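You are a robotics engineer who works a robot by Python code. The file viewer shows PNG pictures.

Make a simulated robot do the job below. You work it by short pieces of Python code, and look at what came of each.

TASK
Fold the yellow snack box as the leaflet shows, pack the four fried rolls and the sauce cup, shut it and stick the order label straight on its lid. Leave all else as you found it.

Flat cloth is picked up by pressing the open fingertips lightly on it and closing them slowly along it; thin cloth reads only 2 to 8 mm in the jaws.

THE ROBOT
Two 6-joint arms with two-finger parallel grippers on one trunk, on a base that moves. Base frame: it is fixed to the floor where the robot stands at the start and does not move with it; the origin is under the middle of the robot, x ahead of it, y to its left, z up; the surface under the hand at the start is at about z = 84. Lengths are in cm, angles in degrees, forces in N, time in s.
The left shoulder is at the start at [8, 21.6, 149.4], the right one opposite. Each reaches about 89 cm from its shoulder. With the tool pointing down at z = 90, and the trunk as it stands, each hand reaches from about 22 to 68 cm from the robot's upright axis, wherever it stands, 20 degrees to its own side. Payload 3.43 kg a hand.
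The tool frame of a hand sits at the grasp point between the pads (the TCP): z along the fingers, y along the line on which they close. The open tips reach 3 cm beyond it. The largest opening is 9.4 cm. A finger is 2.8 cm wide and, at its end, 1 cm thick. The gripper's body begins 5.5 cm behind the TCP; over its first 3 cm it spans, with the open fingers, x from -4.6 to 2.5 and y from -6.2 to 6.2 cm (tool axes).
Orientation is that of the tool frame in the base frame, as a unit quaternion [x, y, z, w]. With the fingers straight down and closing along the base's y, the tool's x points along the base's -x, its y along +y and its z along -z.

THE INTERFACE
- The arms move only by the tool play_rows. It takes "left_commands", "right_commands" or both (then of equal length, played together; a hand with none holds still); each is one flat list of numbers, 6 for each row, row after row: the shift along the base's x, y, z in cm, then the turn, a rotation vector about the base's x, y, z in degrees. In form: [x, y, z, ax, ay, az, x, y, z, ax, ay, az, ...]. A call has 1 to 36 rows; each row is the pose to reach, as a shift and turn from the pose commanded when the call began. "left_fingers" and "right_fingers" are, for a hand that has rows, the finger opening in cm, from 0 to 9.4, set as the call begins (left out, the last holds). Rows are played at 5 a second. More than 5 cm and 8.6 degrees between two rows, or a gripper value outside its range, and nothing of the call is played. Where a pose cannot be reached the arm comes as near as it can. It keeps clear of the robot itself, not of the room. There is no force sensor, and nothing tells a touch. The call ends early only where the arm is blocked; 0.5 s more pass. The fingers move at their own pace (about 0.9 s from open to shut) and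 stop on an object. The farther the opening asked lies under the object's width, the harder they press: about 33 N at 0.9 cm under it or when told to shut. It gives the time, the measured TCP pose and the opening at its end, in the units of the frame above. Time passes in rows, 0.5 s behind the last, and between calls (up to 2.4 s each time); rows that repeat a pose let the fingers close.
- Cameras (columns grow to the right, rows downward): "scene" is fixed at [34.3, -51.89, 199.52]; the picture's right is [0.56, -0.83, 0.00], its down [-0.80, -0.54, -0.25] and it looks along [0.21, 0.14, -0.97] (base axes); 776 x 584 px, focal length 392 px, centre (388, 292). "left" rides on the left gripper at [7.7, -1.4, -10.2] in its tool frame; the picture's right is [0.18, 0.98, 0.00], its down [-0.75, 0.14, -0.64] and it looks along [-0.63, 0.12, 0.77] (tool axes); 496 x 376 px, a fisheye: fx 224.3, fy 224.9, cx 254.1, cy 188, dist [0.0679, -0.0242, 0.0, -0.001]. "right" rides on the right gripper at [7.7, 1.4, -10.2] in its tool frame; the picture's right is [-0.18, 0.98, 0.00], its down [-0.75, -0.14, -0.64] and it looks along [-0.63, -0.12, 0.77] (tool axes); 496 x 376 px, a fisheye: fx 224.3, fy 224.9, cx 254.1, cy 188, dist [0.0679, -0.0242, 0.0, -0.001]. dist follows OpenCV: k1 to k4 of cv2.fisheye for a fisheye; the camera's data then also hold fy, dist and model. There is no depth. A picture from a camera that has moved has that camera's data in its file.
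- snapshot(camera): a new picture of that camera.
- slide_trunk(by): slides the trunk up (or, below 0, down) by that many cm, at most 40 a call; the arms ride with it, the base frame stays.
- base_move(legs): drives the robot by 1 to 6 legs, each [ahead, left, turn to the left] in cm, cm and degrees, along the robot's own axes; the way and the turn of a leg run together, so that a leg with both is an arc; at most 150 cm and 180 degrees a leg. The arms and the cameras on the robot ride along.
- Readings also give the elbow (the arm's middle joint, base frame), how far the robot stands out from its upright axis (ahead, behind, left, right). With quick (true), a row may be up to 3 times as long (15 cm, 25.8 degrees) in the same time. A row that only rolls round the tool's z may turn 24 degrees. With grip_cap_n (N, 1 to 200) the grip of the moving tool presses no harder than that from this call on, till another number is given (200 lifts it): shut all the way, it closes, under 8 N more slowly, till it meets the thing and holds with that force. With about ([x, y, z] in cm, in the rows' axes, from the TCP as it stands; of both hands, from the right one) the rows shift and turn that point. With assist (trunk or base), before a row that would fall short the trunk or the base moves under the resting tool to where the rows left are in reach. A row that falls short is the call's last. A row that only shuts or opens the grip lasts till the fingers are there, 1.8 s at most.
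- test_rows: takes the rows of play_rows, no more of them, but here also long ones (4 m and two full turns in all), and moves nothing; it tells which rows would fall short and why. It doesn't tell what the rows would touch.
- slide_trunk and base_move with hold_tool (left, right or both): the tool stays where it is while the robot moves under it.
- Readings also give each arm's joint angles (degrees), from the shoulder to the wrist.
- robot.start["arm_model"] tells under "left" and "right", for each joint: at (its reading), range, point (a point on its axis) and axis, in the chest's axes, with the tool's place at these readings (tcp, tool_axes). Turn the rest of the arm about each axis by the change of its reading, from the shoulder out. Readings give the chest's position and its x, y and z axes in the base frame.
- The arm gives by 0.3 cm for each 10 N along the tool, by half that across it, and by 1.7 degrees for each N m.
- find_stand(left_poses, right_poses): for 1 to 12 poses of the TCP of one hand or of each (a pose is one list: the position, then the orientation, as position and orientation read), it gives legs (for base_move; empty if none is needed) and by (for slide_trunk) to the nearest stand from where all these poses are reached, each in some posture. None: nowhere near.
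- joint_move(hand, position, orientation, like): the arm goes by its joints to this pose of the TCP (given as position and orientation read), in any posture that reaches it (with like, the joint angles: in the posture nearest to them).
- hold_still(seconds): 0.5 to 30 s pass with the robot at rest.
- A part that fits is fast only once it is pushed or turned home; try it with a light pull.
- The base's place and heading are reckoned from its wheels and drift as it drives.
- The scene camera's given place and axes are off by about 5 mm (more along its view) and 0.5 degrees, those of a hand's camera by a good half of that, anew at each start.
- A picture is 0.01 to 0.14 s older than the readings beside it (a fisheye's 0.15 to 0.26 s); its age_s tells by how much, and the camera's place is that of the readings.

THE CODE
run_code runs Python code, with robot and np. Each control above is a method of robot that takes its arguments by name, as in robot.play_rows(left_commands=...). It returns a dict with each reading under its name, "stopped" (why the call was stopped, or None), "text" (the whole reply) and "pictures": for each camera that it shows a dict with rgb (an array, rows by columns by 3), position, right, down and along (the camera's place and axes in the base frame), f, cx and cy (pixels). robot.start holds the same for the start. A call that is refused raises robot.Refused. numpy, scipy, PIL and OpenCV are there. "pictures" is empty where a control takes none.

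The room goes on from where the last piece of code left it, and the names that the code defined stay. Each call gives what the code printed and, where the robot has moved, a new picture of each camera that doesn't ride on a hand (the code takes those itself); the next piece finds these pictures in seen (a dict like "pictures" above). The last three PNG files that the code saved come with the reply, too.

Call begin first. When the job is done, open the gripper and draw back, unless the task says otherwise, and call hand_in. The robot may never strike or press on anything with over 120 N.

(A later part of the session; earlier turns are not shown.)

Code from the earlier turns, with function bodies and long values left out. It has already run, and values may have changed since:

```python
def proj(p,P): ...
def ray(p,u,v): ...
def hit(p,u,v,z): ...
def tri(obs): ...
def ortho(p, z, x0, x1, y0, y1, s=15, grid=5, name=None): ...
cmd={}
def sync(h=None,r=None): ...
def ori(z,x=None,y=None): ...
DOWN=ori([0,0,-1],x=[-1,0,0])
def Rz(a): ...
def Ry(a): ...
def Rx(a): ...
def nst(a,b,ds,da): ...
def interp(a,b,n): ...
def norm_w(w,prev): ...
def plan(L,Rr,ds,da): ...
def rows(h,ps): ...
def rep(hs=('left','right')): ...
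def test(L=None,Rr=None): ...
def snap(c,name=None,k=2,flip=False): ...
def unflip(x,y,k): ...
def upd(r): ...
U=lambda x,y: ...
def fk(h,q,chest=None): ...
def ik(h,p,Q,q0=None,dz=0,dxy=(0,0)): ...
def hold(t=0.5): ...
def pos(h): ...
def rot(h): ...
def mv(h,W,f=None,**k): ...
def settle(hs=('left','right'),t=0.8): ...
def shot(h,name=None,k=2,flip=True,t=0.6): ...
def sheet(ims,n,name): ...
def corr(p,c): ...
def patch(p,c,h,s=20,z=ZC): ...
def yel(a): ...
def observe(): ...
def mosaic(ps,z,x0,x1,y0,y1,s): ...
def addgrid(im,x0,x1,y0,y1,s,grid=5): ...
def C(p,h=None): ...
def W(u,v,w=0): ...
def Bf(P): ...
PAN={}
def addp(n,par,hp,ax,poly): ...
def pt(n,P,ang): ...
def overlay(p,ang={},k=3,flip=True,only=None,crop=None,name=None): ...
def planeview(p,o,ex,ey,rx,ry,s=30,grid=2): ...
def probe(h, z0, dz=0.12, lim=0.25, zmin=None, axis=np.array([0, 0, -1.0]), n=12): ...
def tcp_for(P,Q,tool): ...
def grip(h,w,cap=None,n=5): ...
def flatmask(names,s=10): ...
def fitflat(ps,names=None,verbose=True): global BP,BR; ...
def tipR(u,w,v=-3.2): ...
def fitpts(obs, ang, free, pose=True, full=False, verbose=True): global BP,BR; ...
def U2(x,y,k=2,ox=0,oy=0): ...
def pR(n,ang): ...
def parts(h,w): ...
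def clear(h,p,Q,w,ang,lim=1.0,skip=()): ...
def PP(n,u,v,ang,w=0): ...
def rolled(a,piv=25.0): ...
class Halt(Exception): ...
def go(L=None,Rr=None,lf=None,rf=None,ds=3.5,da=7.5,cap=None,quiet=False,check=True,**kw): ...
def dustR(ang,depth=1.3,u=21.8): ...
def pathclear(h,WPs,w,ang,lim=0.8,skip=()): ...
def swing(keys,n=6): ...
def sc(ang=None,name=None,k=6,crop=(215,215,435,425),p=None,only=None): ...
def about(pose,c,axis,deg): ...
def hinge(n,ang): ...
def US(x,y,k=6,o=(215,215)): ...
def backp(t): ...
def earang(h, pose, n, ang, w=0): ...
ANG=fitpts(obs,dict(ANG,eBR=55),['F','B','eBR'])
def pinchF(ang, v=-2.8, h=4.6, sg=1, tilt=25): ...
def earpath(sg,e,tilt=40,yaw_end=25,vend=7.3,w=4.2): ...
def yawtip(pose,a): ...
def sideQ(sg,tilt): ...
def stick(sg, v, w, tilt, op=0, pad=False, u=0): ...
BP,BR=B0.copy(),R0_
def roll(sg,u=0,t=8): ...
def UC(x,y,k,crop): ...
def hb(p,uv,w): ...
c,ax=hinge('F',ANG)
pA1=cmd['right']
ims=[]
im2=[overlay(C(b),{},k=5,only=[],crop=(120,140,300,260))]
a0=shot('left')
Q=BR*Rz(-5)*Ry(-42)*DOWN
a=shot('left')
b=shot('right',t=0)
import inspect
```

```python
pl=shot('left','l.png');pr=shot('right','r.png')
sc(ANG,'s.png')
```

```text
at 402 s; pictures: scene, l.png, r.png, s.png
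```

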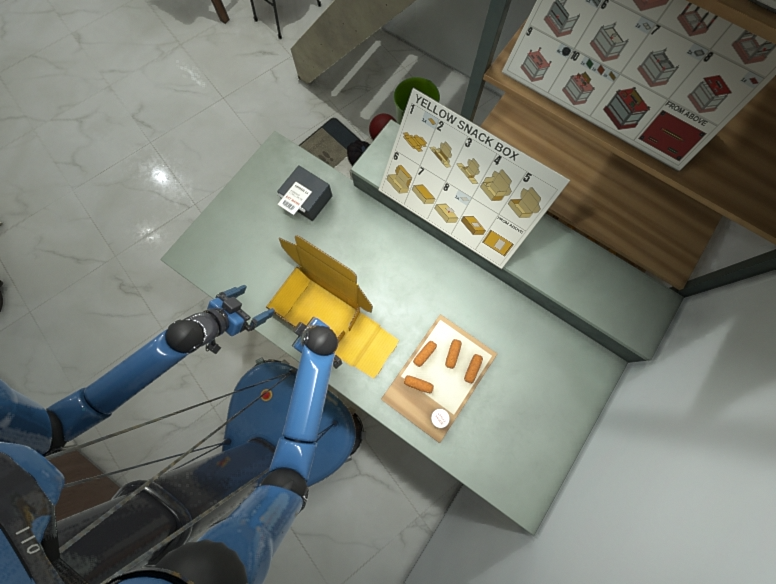

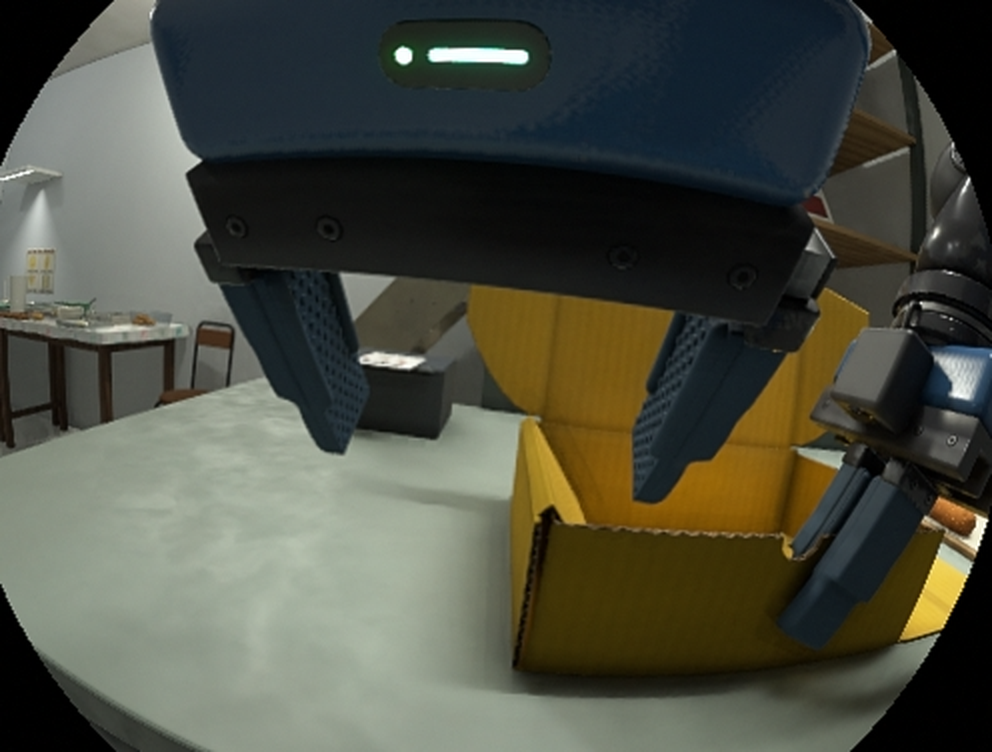

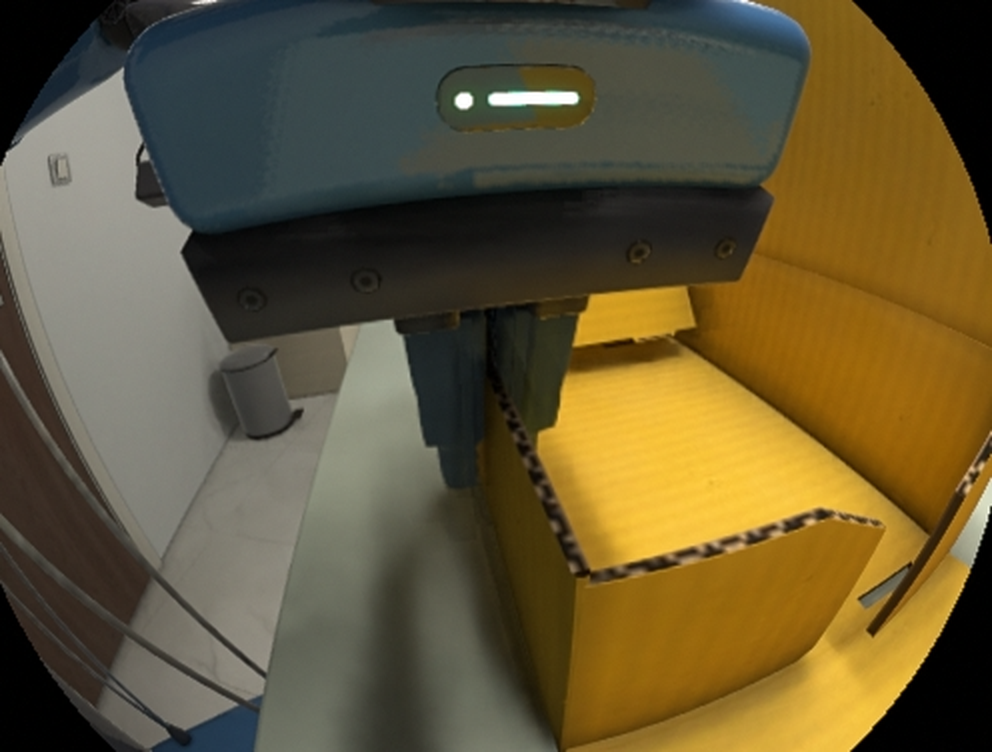

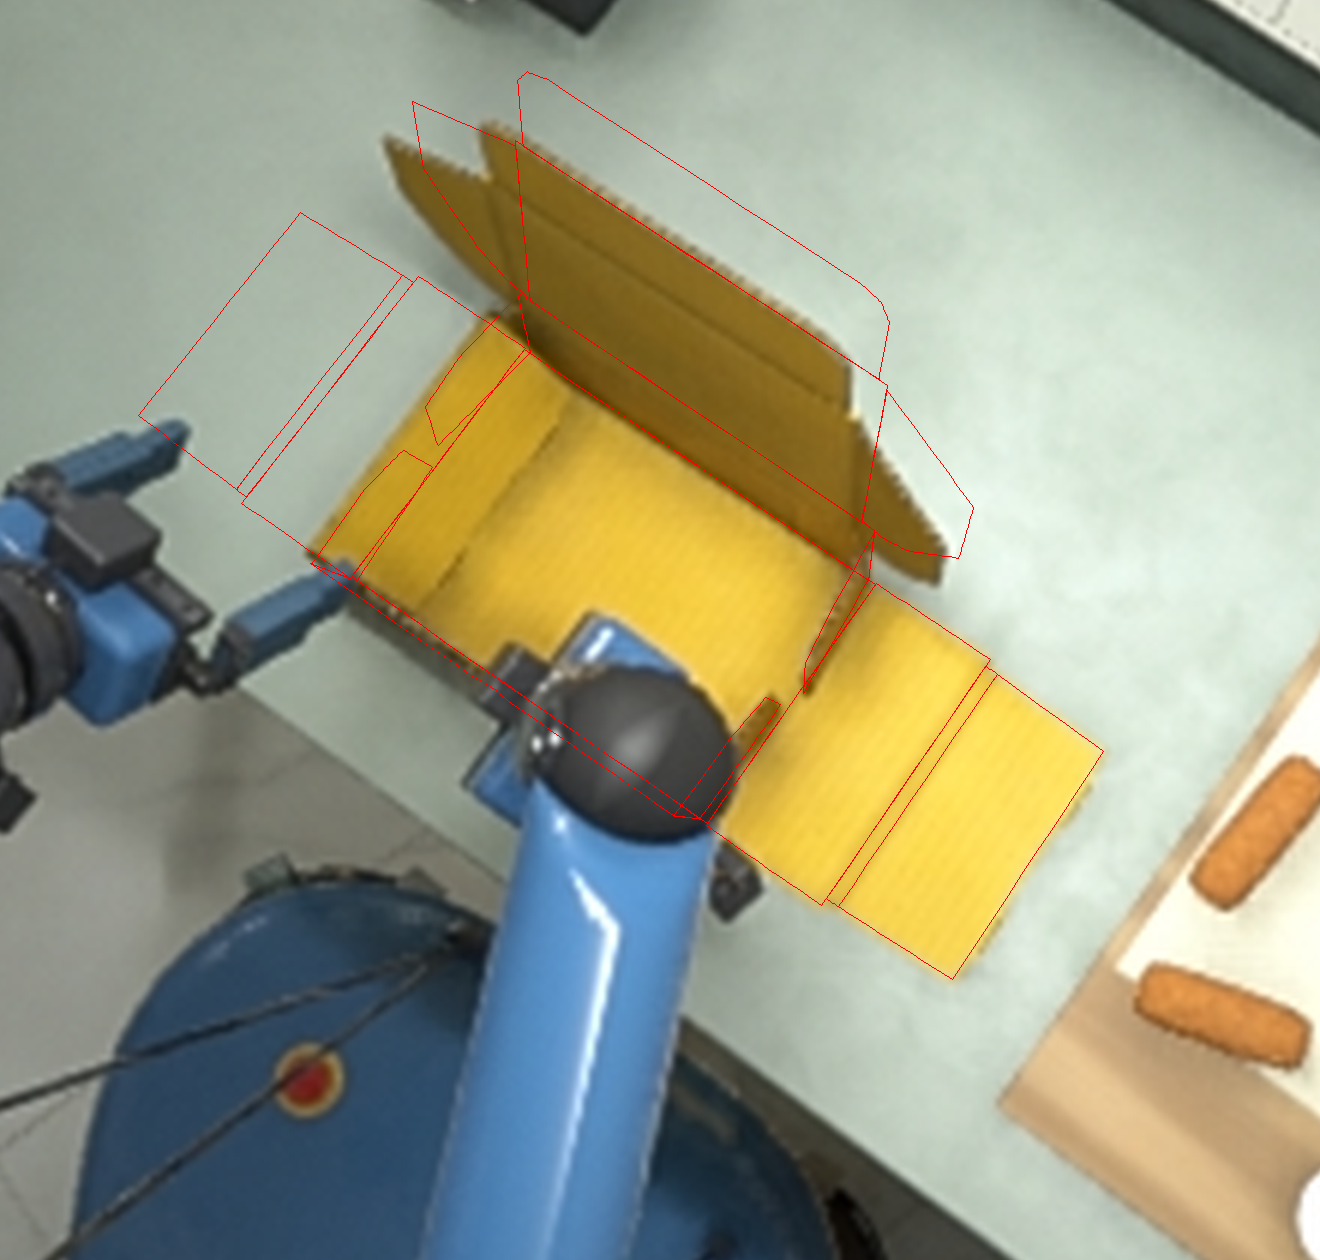

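```python
ANG.update(F=90,B=87,oL=90,sL=52,iL=92)
a=overlay(C(pl),ANG,k=5,crop=(140,20,300,190),name='a.png')
b=overlay(C(pr),ANG,k=5,crop=(80,130,270,270),name='b.png')
rep()
```

```text
left p [32.83 -9.42 95.79] err [0.03 0.08 0.18] aerr [-0.3 -0.1  0.1] w 9.41 j [-15.7, -32.0, 0.0, 119.8, -9.7, -46.7, 14.9]
right p [ 34.7  -24.95  89.2 ] err [-0.08  0.15  0.5 ] aerr [-0.2 -0.5  0.1] w 0.71 j [-23.6, -2.4, 0.0, 91.1, 23.7, -80.6, -68.3]
at 402 s; pictures: a.png, b.png
```

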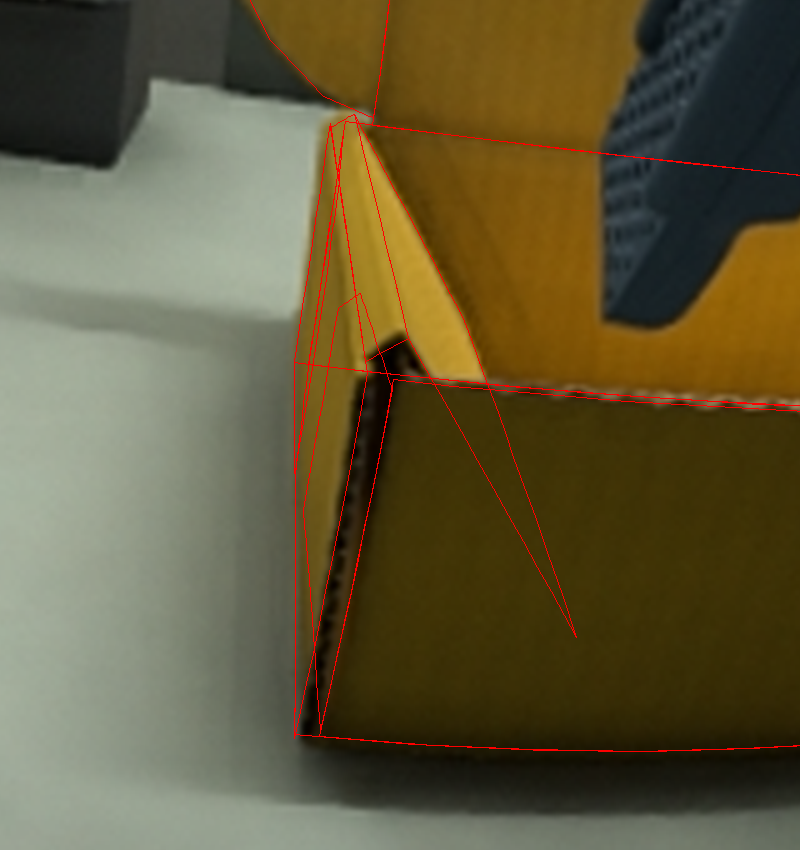

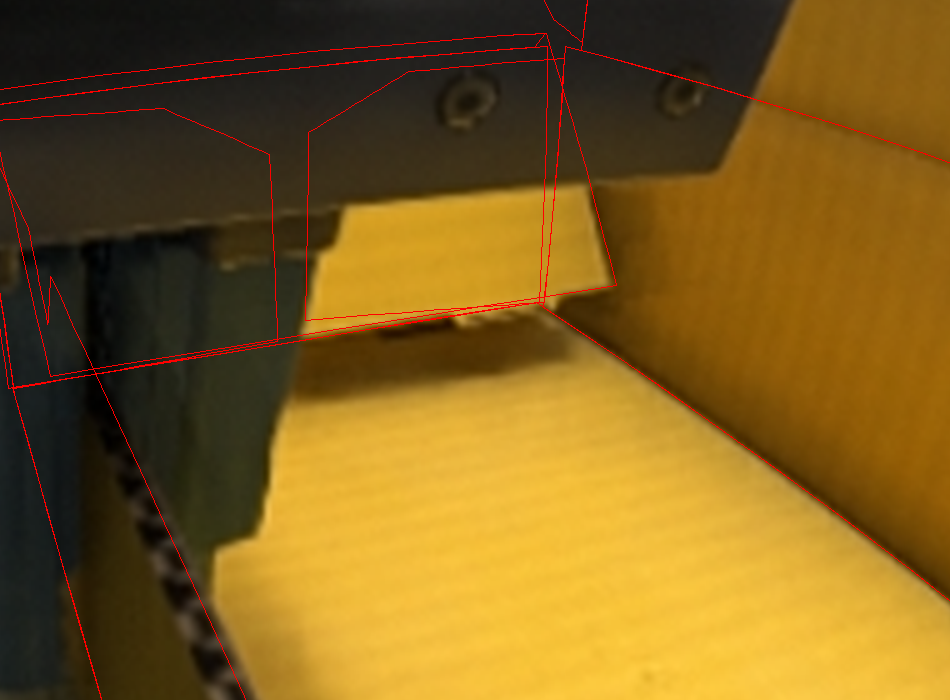

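```python
Qp=sideQ(1,-15)
def spine(w,u=0,v=10.5,Q=Qp,y=-0.3): return (tcp_for(W(u,v,w),Q,[0,y,3.0]),Q)
WP=[([36,-10,100],cmd['left'][1]),spine(12),spine(8.2)]
pathclear('left',WP,0,ANG)
mv('left',WP,f=0)
mv('left',[spine(7.7)])
probe('left',0,0.2,0.75,n=10)
pl=shot('left','l.png');pr=shot('right','r.png')
print(Bf(pos('left')+rot('left').apply([0,-0.3,3])))
sc(ANG,'s.png',only=['iL'])
```

```text
left clear: {'tip-/sL': (0.7, '22/22'), 'tip-/iL': (0.7, '22/22')}
left p [ 41.82 -12.45  95.23] err [ 0.02  0.04 -0.06] aerr [-0.1 -0.1  0.5] w 0.01 j [-20.0, 7.2, 0.0, 93.3, -14.6, -105.3, 17.0]
left p [ 41.86 -12.44  94.81] err [0.06 0.05 0.02] aerr [-0.2 -0.1  0.5] w 0.01 j [-20.0, 7.1, 0.0, 92.5, -14.5, -104.4, 17.2]
  cmd [ 41.8  -12.49  94.59] at [ 41.89 -12.51  94.57] lag -0.04
  cmd [ 41.8  -12.49  94.39] at [ 41.82 -12.48  94.51] lag 0.1
  cmd [ 41.8  -12.49  94.19] at [ 41.82 -12.48  94.49] lag 0.28
  cmd [ 41.8  -12.49  93.99] at [ 41.87 -12.61  94.45] lag 0.44
  cmd [ 41.8  -12.49  93.79] at [ 41.87 -12.64  94.44] lag 0.63
  cmd [ 41.8  -12.49  93.59] at [ 41.94 -12.67  94.34] lag 0.73
  cmd [ 41.8  -12.49  93.39] at [ 41.95 -12.69  94.33] lag 0.92
[ 0.14323743 10.27311736  7.22400405]
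at 410 s; pictures: scene, l.png, r.png, s.png
```

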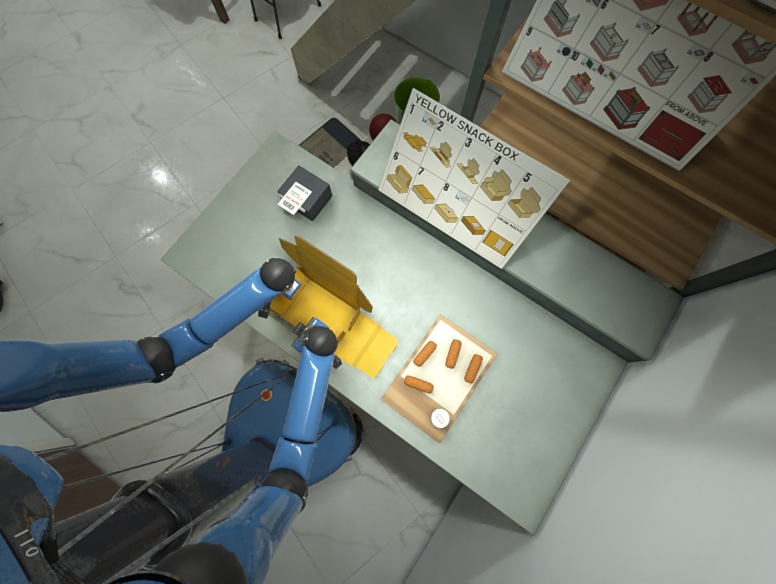

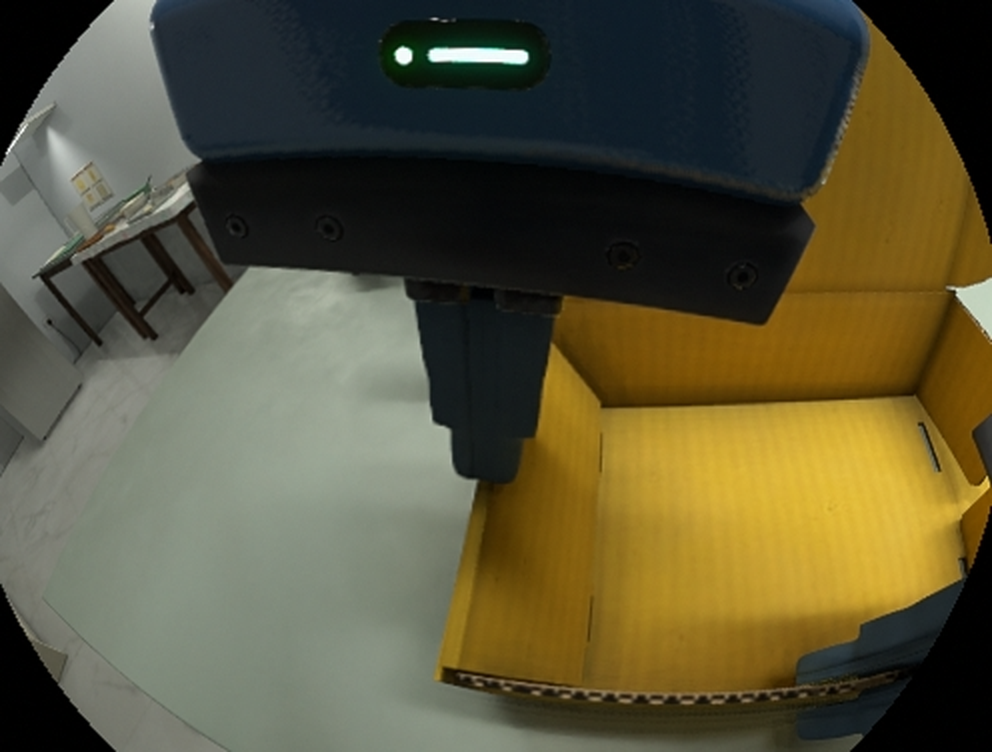

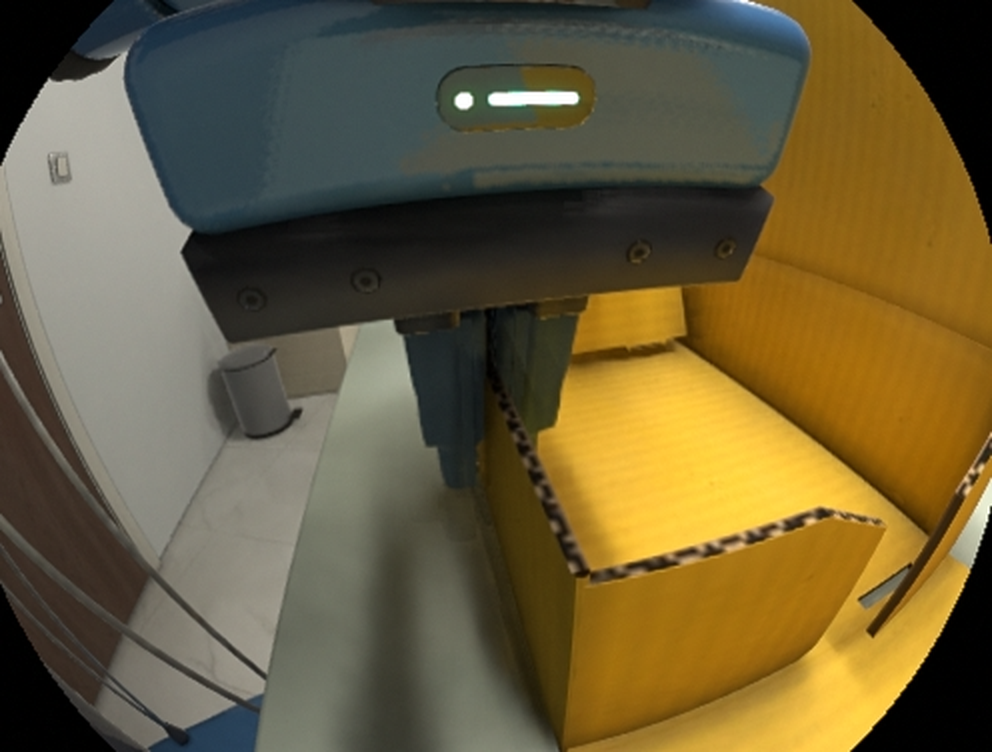

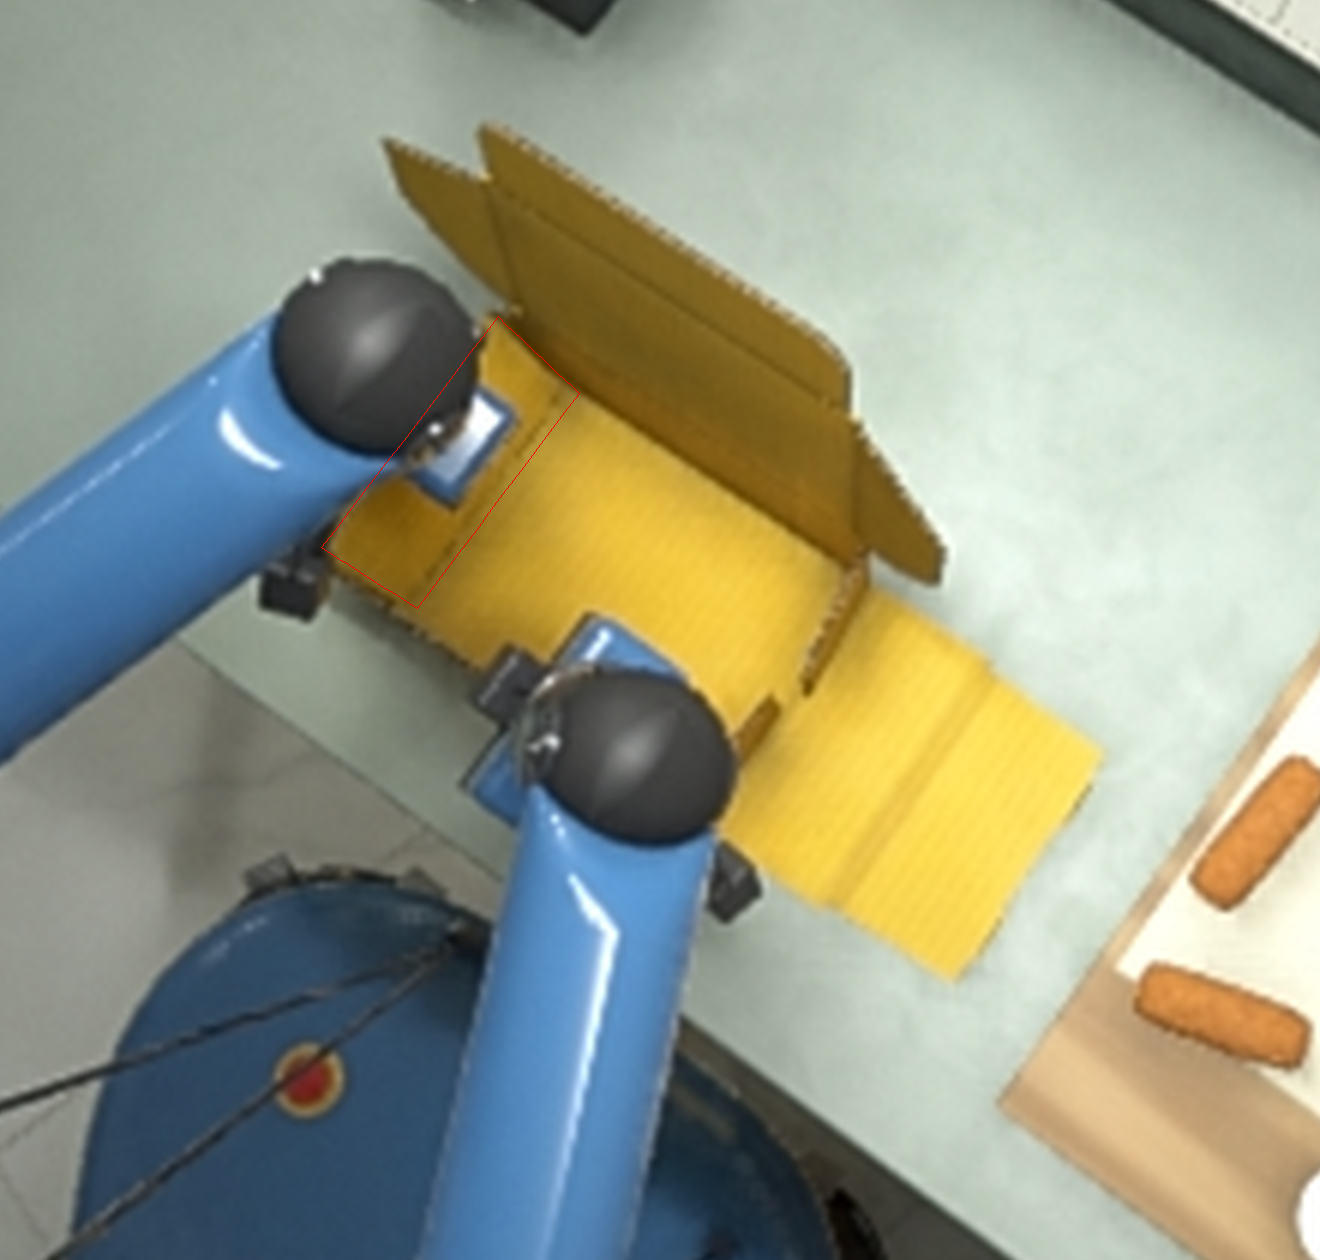

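```python
def hh(pL,wL,pR_,wR):
    best=(99,None)
    A=parts('left',wL);Bq=parts('right',wR)
    for ka,(a,b) in A.items():
        g=np.stack(np.meshgrid(*[np.linspace(a[i],b[i],7) for i in range(3)]),-1).reshape(-1,3)
        L=pR_[1].inv().apply(pL[0]+pL[1].apply(g)-pR_[0])
        for kb,(c,d) in Bq.items():
            e=np.abs(L-(c+d)/2)-(d-c)/2
            sd=(np.linalg.norm(np.maximum(e,0),axis=1)+np.minimum(e.max(1),0)).min()
            if sd<best[0]: best=(round(sd,1),ka+'/'+kb)
    return best
def pushin(sg,v,w,tilt=55,u=0):
    # other hand, shut, leaning from the far side; its upper tip corner at (v,w)
    Q=sideQ(sg,-tilt)
    return (tcp_for(W(u,sg*v,w),Q,[0,sg*1.05,3.0]),Q)
ANG.update(sL=70,iL=85)
for t in (45,50,55):
    P=pushin(1,10.1,2.1,t);print(t,hh(cmd['left'],0,P,0),clear('right',*P,0,ANG))
up=(cmd['right'][0]+cmd['right'][1].apply([0,0,-8]),cmd['right'][1])
mid=pushin(1,-2,12,35)
WP=[up,mid,pushin(1,1,7,52),pushin(1,6,2.3,52)]
pathclear('right',WP[1:],0,ANG)
print([hh(cmd['left'],0,p,0) for p in plan(None,WP,3,8)['right']])
print(test(None,WP))
```

```text
45 (np.float64(-0.8), 'body/body') ['tip-/base 0.5', 'tip+/eFL 0.6', 'tip+/eBL 0.8', 'tip+/oL 0.8', 'tip+/iL -0.6', 'fin+/iL 0.4', 'tip-/iL -0.5', 'fin-/iL 0.9', 'tip-/table 0.7']
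50 (np.float64(0.3), 'body/body') ['tip-/base 0.4', 'tip+/eFL 0.6', 'tip+/eBL 0.8', 'tip+/oL 0.8', 'tip+/iL -0.5', 'fin+/iL 0.5', 'tip-/iL -0.4', 'fin-/iL 0.9', 'tip-/table 0.6']
55 (np.float64(1.3), 'body/body') ['tip-/base 0.3', 'tip+/eFL 0.6', 'tip+/eBL 0.8', 'tip+/oL 0.8', 'tip+/iL -0.5', 'fin+/iL 0.6', 'tip-/iL -0.5', 'fin-/iL 0.9', 'tip-/table 0.5']
right clear: {'tip+/F': (-0.6, '1/37'), 'fin+/F': (-0.9, '2/37'), 'tip-/F': (0.1, '1/37'), 'fin-/F': (0.2, '1/37'), 'tip-/base': (0.6, '37/37'), 'tip-/table': (0.8, '37/37')}
[(np.float64(5.7), 'body/lump'), (np.float64(6.1), 'body/lump'), (np.float64(6.8), 'body/lump'), (np.float64(6.7), 'body/lump'), (np.float64(6.8), 'body/lump'), (np.float64(6.6), 'body/lump'), (np.float64(6.4), 'body/lump'), (np.float64(6.5), 'body/lump'), (np.float64(6.3), 'body/tip+'), (np.float64(6.1), 'body/body'), (np.float64(6.0), 'body/body'), (np.float64(5.9), 'body/tip+'), (np.float64(5.9), 'body/tip+'), (np.float64(5.8), 'body/tip+'), (np.float64(5.8), 'body/tip+'), (np.float64(5.4), 'body/tip+'), (np.float64(5.6), 'body/body'), (np.float64(6.0), 'body/body'), (np.float64(4.8), 'body/body'), (np.float64(3.5), 'body/body'), (np.float64(3.0), 'body/body')]
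every row is in reach
{'stopped': None, 'text': 'every row is in reach', 'every row is in reach': '', 'pictures': {}}
at 410 s; pictures: scene
```

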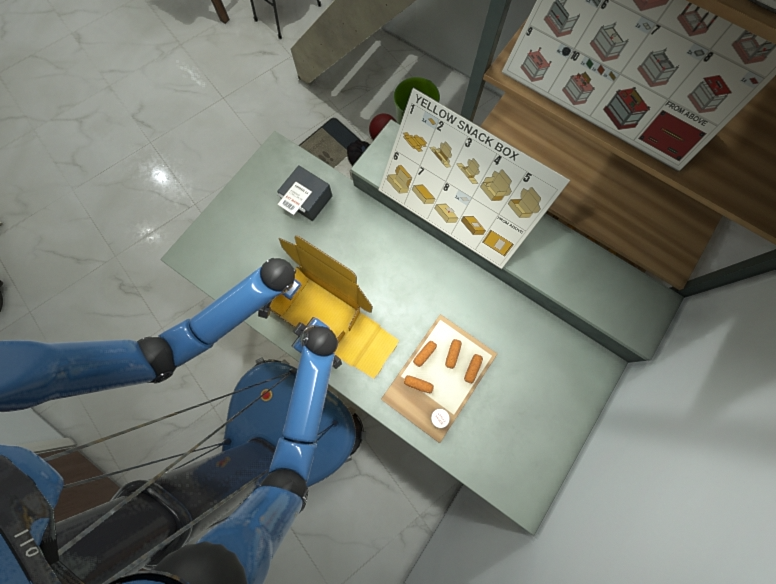

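```python
c=cmd['left'][0]+cmd['left'][1].apply([0,-0.3,3.0])
Qp2=sideQ(1,-4)
mv('left',[(tcp_for(c+[0,0.1,0.1],Qp2,[0,-0.3,3.0]),Qp2)],da=3)
mv('right',[cmd['right'][0]+[0,0,0.5]],quiet=True)
grip('right',3.0)
mv('right',[(cmd['right'][0]+cmd['right'][1].apply([0,0,-8]),cmd['right'][1])])
WP=[mid,pushin(1,1,7,55),pushin(1,6,2.4,55)]
mv('right',WP,f=0)
print(hh(cmd['left'],0,pushin(1,10.1,2.3,55),0))
pl=shot('left','l.png');pr=shot('right','r.png')
rep()
```

```text
left p [ 41.91 -11.98  94.28] err [ 0.11 -0.17  0.76] aerr [-0.2 -0.1  0.7] w 0.01 j [-13.8, 5.3, 0.0, 95.0, -3.7, -101.2, 13.7]
right width 3.03 t 413.5 
right p [ 34.85 -28.47  96.61] err [-0.22  0.01  0.17] aerr [ 0.1 -0.2 -0. ] w 3.03 j [-17.8, -3.9, 0.0, 105.9, 24.5, -95.4, -67.8]
right p [ 41.79 -19.55  87.39] err [-0.01  0.01  0.02] aerr [-0.2  0.   0.2] w 0.0 j [-16.2, 11.3, 0.0, 58.3, 59.5, -65.8, -8.5]
(np.float64(2.6), 'tip-/fin+')
left p [ 41.91 -12.05  94.42] err [ 0.11 -0.24  0.9 ] aerr [-0.1 -0.   0.6] w 0.01 j [-13.8, 5.4, 0.0, 94.9, -3.9, -101.2, 13.6]
right p [ 41.77 -19.6   87.43] err [-0.03 -0.04  0.06] aerr [-0.2  0.1  0.3] w 0.0 j [-16.2, 11.2, 0.0, 58.5, 59.4, -65.8, -8.3]
at 420 s; pictures: scene, l.png, r.png
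```

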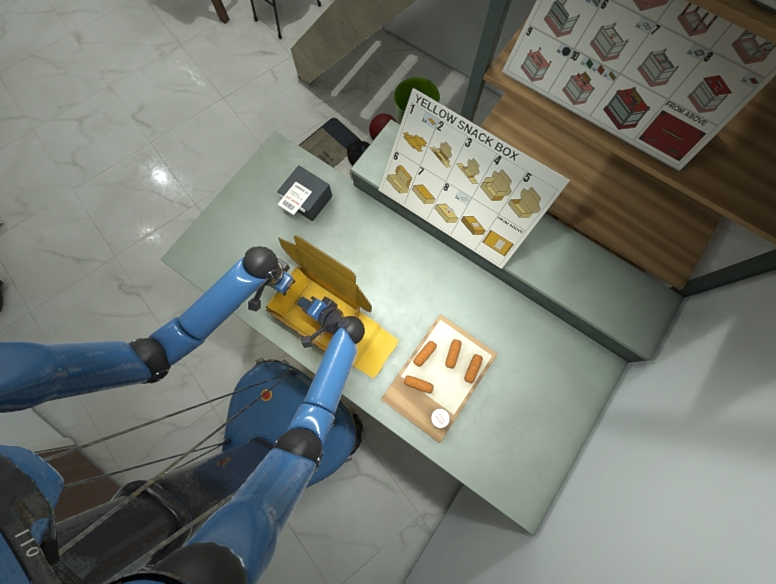

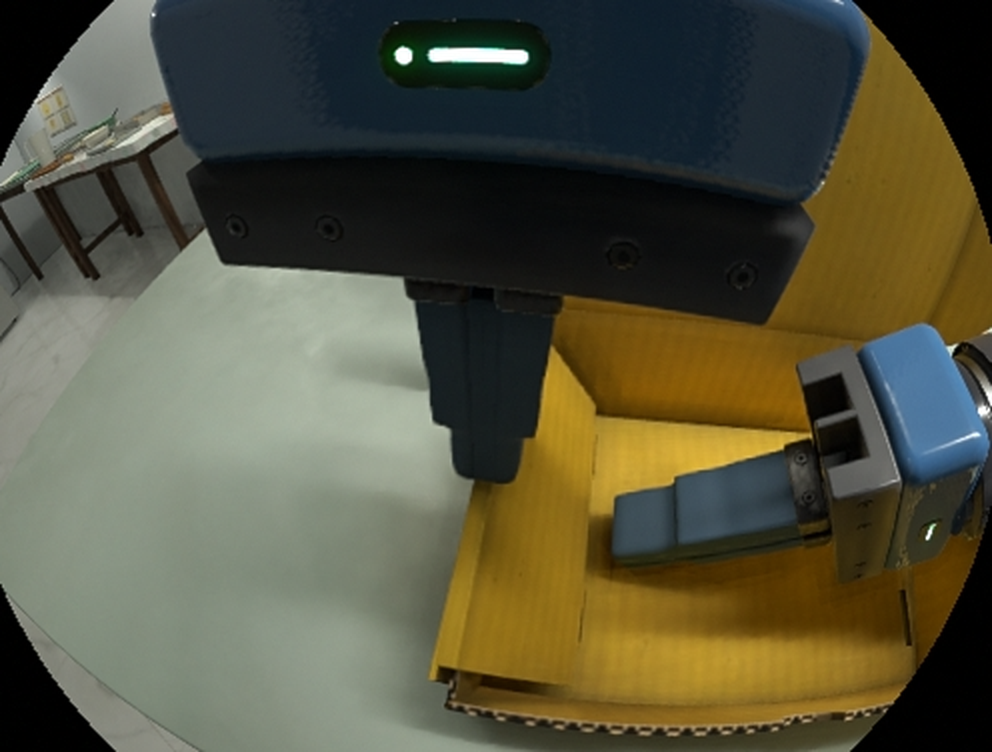

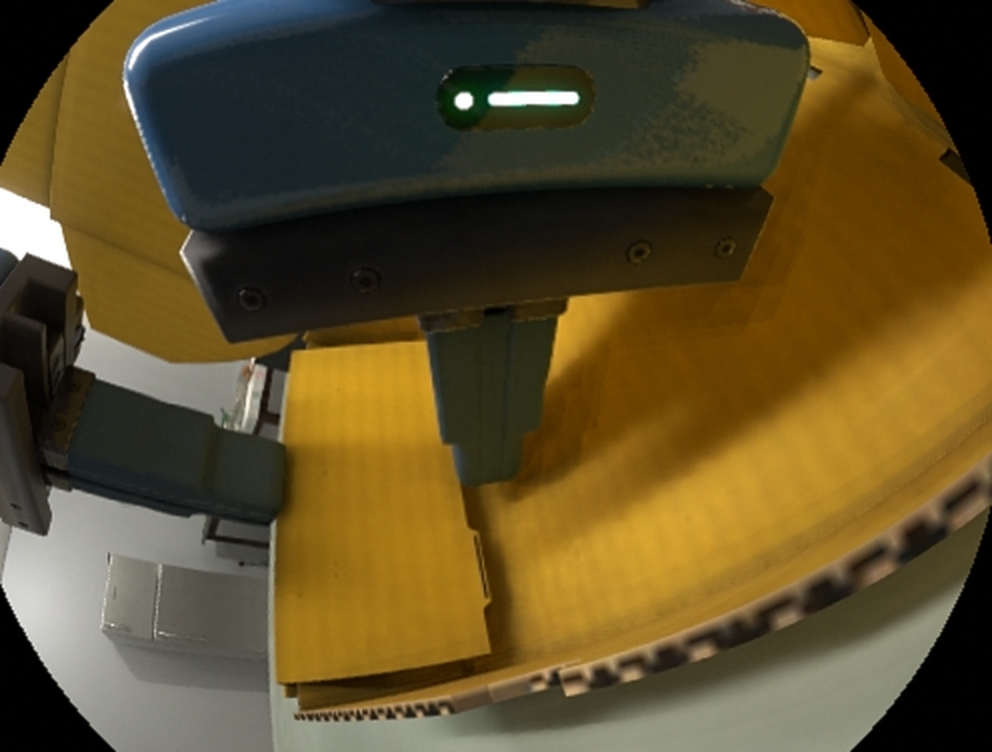

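```python
ims=[]
for v in (8,9,9.6,10.0,10.4):
    mv('right',[pushin(1,v,2.3,55)],ds=0.6,quiet=True)
    p=shot('right',t=0.5)
    print(v,'R',np.round(Bf(pos('right')+rot('right').apply([0,1.05,3])),2),'L',pos('left'))
    ims.append(overlay(C(p),ANG,k=5,only=[],crop=(210,10,330,150)))
sheet(ims,3,'a.png')
pl=shot('left','l.png');rep()
```

```text
8 R [-0.17  7.95  2.32] L [ 41.91 -12.06  94.42]
9 R [-0.19  9.01  2.38] L [ 41.92 -12.01  94.25]
9.6 R [-0.07  9.53  2.34] L [ 41.93 -12.01  94.22]
10.0 R [-0.23  9.94  2.32] L [ 41.95 -12.01  94.21]
10.4 R [-0.15 10.14  2.26] L [ 41.99 -11.91  94.26]
left p [ 41.99 -11.9   94.26] err [ 0.19 -0.09  0.74] aerr [ 0.5 -0.1  0.6] w 0.01 j [-13.8, 5.3, 0.0, 94.8, -4.3, -101.0, 13.6]
right p [ 41.66 -15.41  87.26] err [-0.14 -0.25 -0.01] aerr [-0.5 -0.1  0.2] w 0.0 j [-21.9, 14.0, 0.0, 54.5, 60.3, -60.5, -6.4]
at 427 s; pictures: scene, a.png, l.png
```

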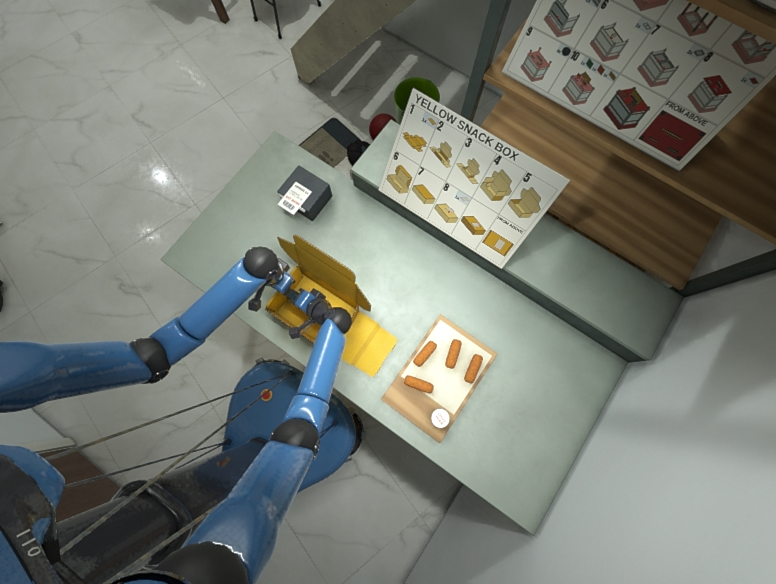

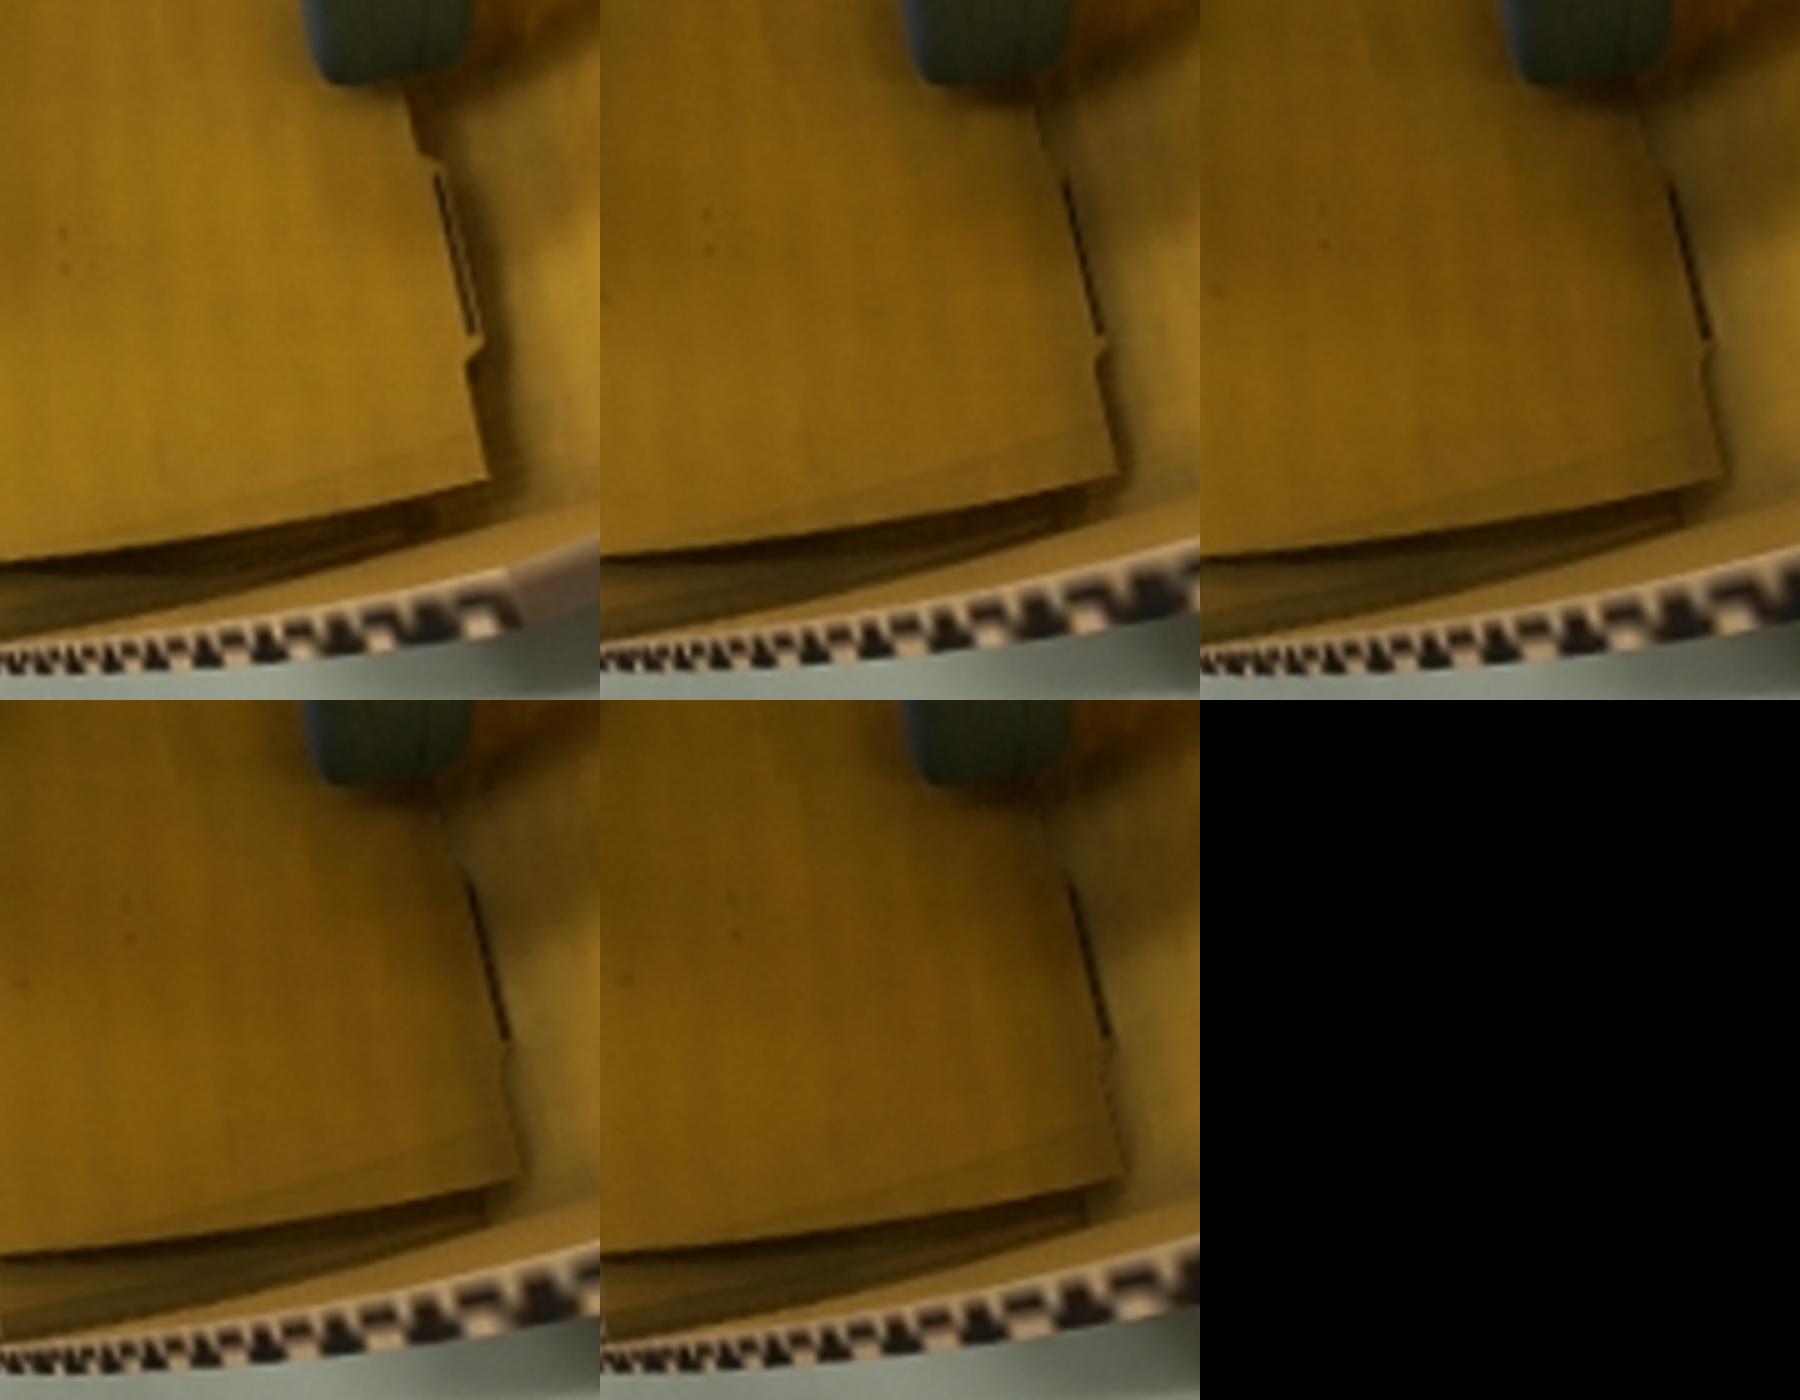

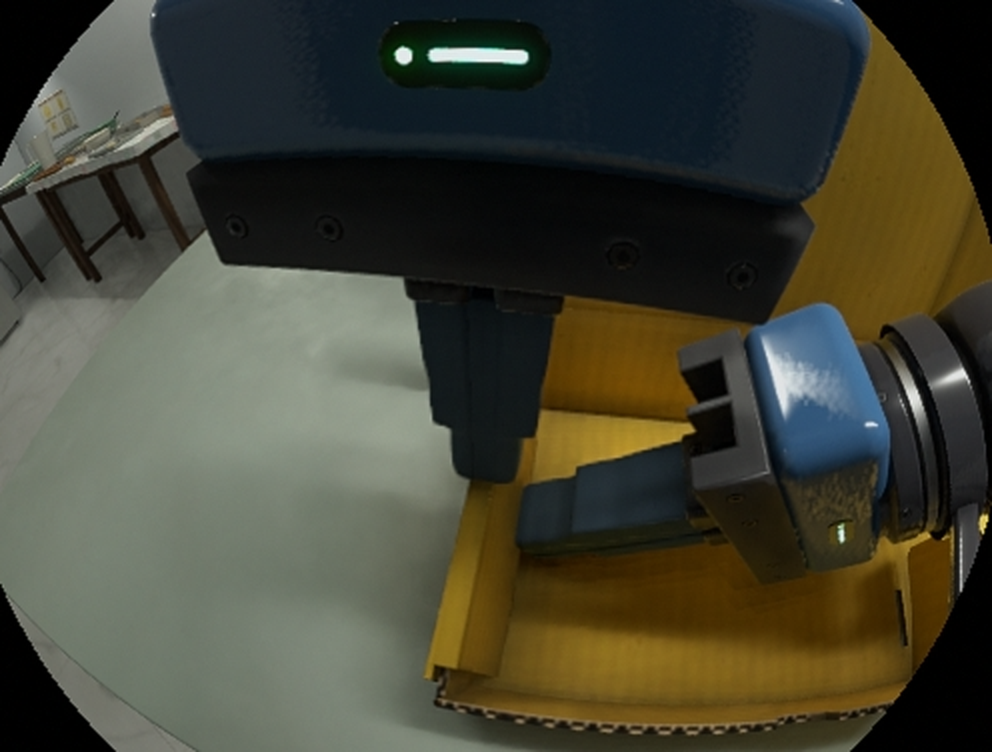

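```python
ims=[]
for v in (10.7,9.5,8.0):
    mv('right',[pushin(1,v,2.3,55)],ds=0.6,quiet=True)
    p=shot('right',t=0.6)
    print(v,'R',np.round(Bf(pos('right')+rot('right').apply([0,1.05,3])),2),'L',pos('left'))
    ims.append(overlay(C(p),ANG,k=5,only=[],crop=(210,10,330,150)))
sheet(ims,3,'a.png')
pl=shot('left','l.png');rep()
```

```text
10.7 R [-0.11 10.27  2.32] L [ 41.99 -11.85  94.27]
9.5 R [-0.1   9.46  2.36] L [ 41.96 -11.83  94.24]
8.0 R [-0.14  8.02  2.23] L [ 41.96 -11.84  94.24]
left p [ 41.96 -11.84  94.24] err [ 0.16 -0.03  0.72] aerr [ 0.2 -0.1  0.6] w 0.01 j [-13.8, 5.3, 0.0, 94.8, -4.2, -101.0, 13.6]
right p [ 41.67 -17.54  87.21] err [-0.13  0.02 -0.06] aerr [-0.2 -0.   0.3] w 0.0 j [-18.9, 12.5, 0.0, 56.7, 60.0, -63.3, -7.6]
at 432 s; pictures: scene, a.png, l.png
```

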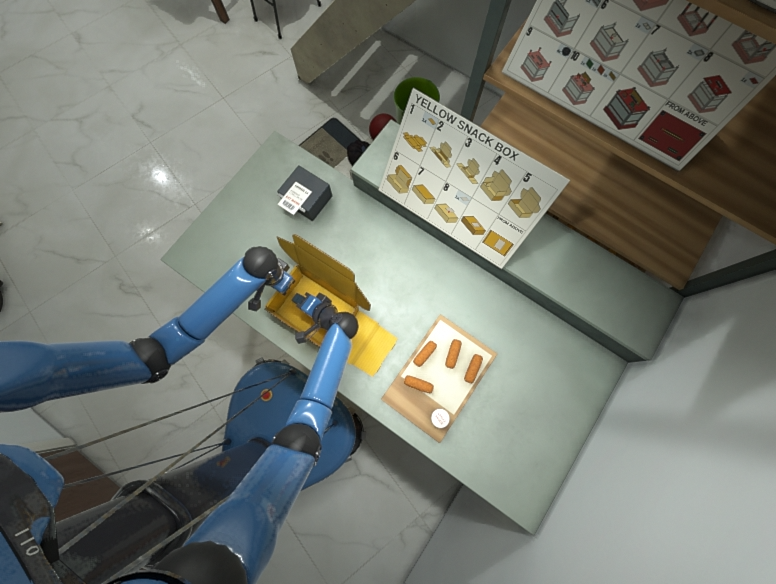

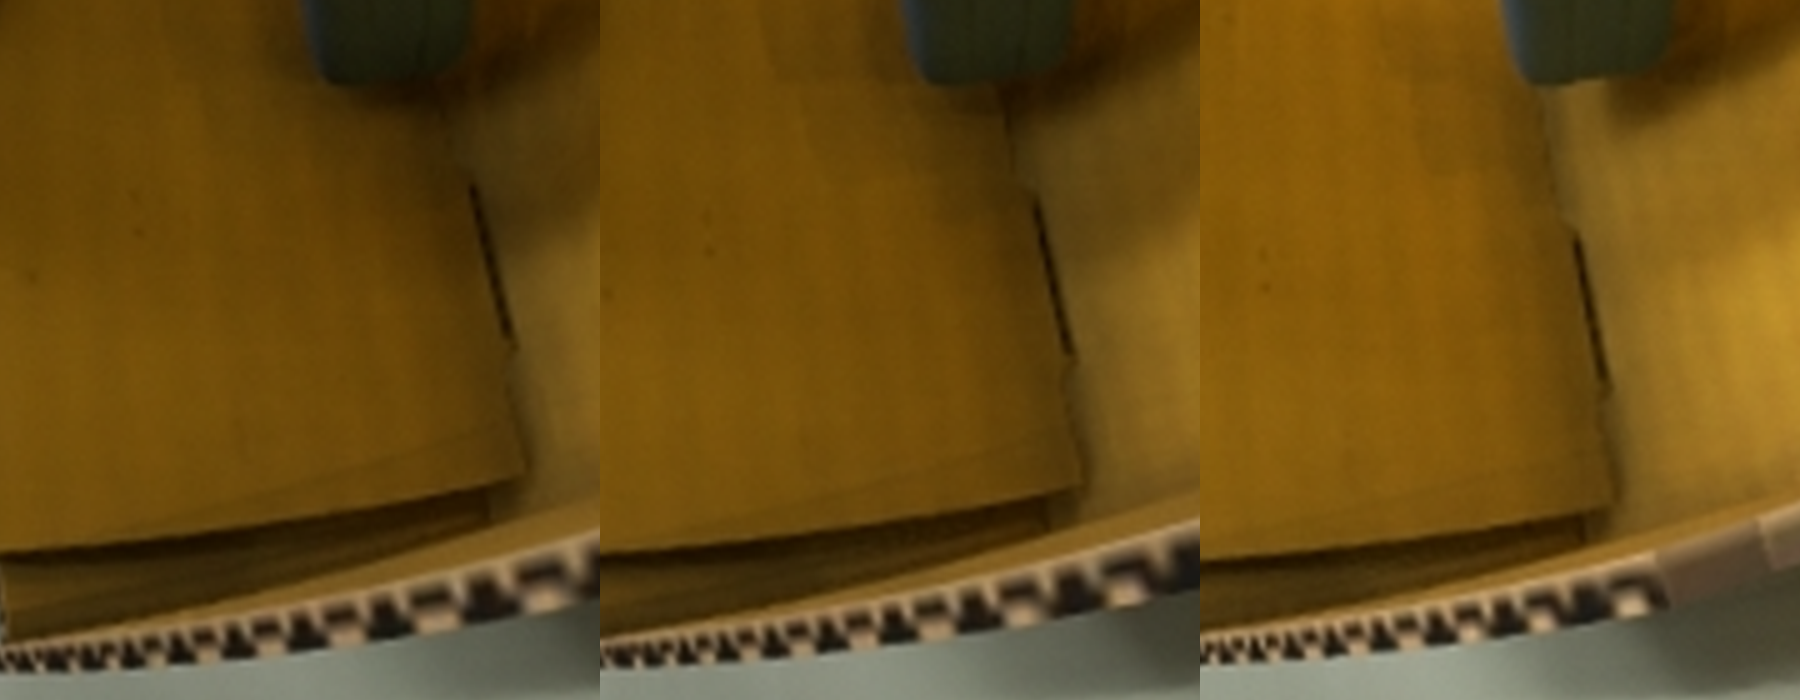

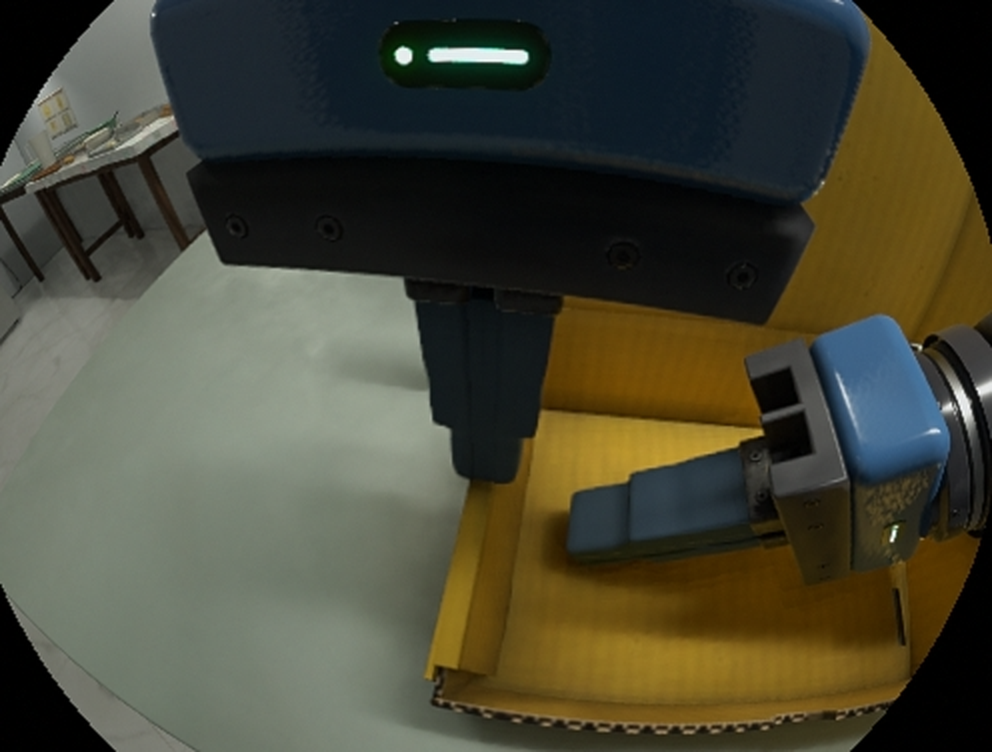

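```python
mv('right',[pushin(1,5,2.6,55)],quiet=True)
mv('left',[cmd['left'][0]+[0,0,3]],ds=0.5)
pl=shot('left','l.png');pr=shot('right','r.png')
sc(ANG,'s.png',only=['base'])
```

```text
left p [ 41.86 -11.84  96.5 ] err [ 0.06 -0.03 -0.02] aerr [ 0.  -0.4  0.4] w 0.01 j [-13.8, 5.2, 0.0, 99.1, -4.2, -105.1, 13.2]
at 435 s; pictures: scene, l.png, r.png, s.png
```

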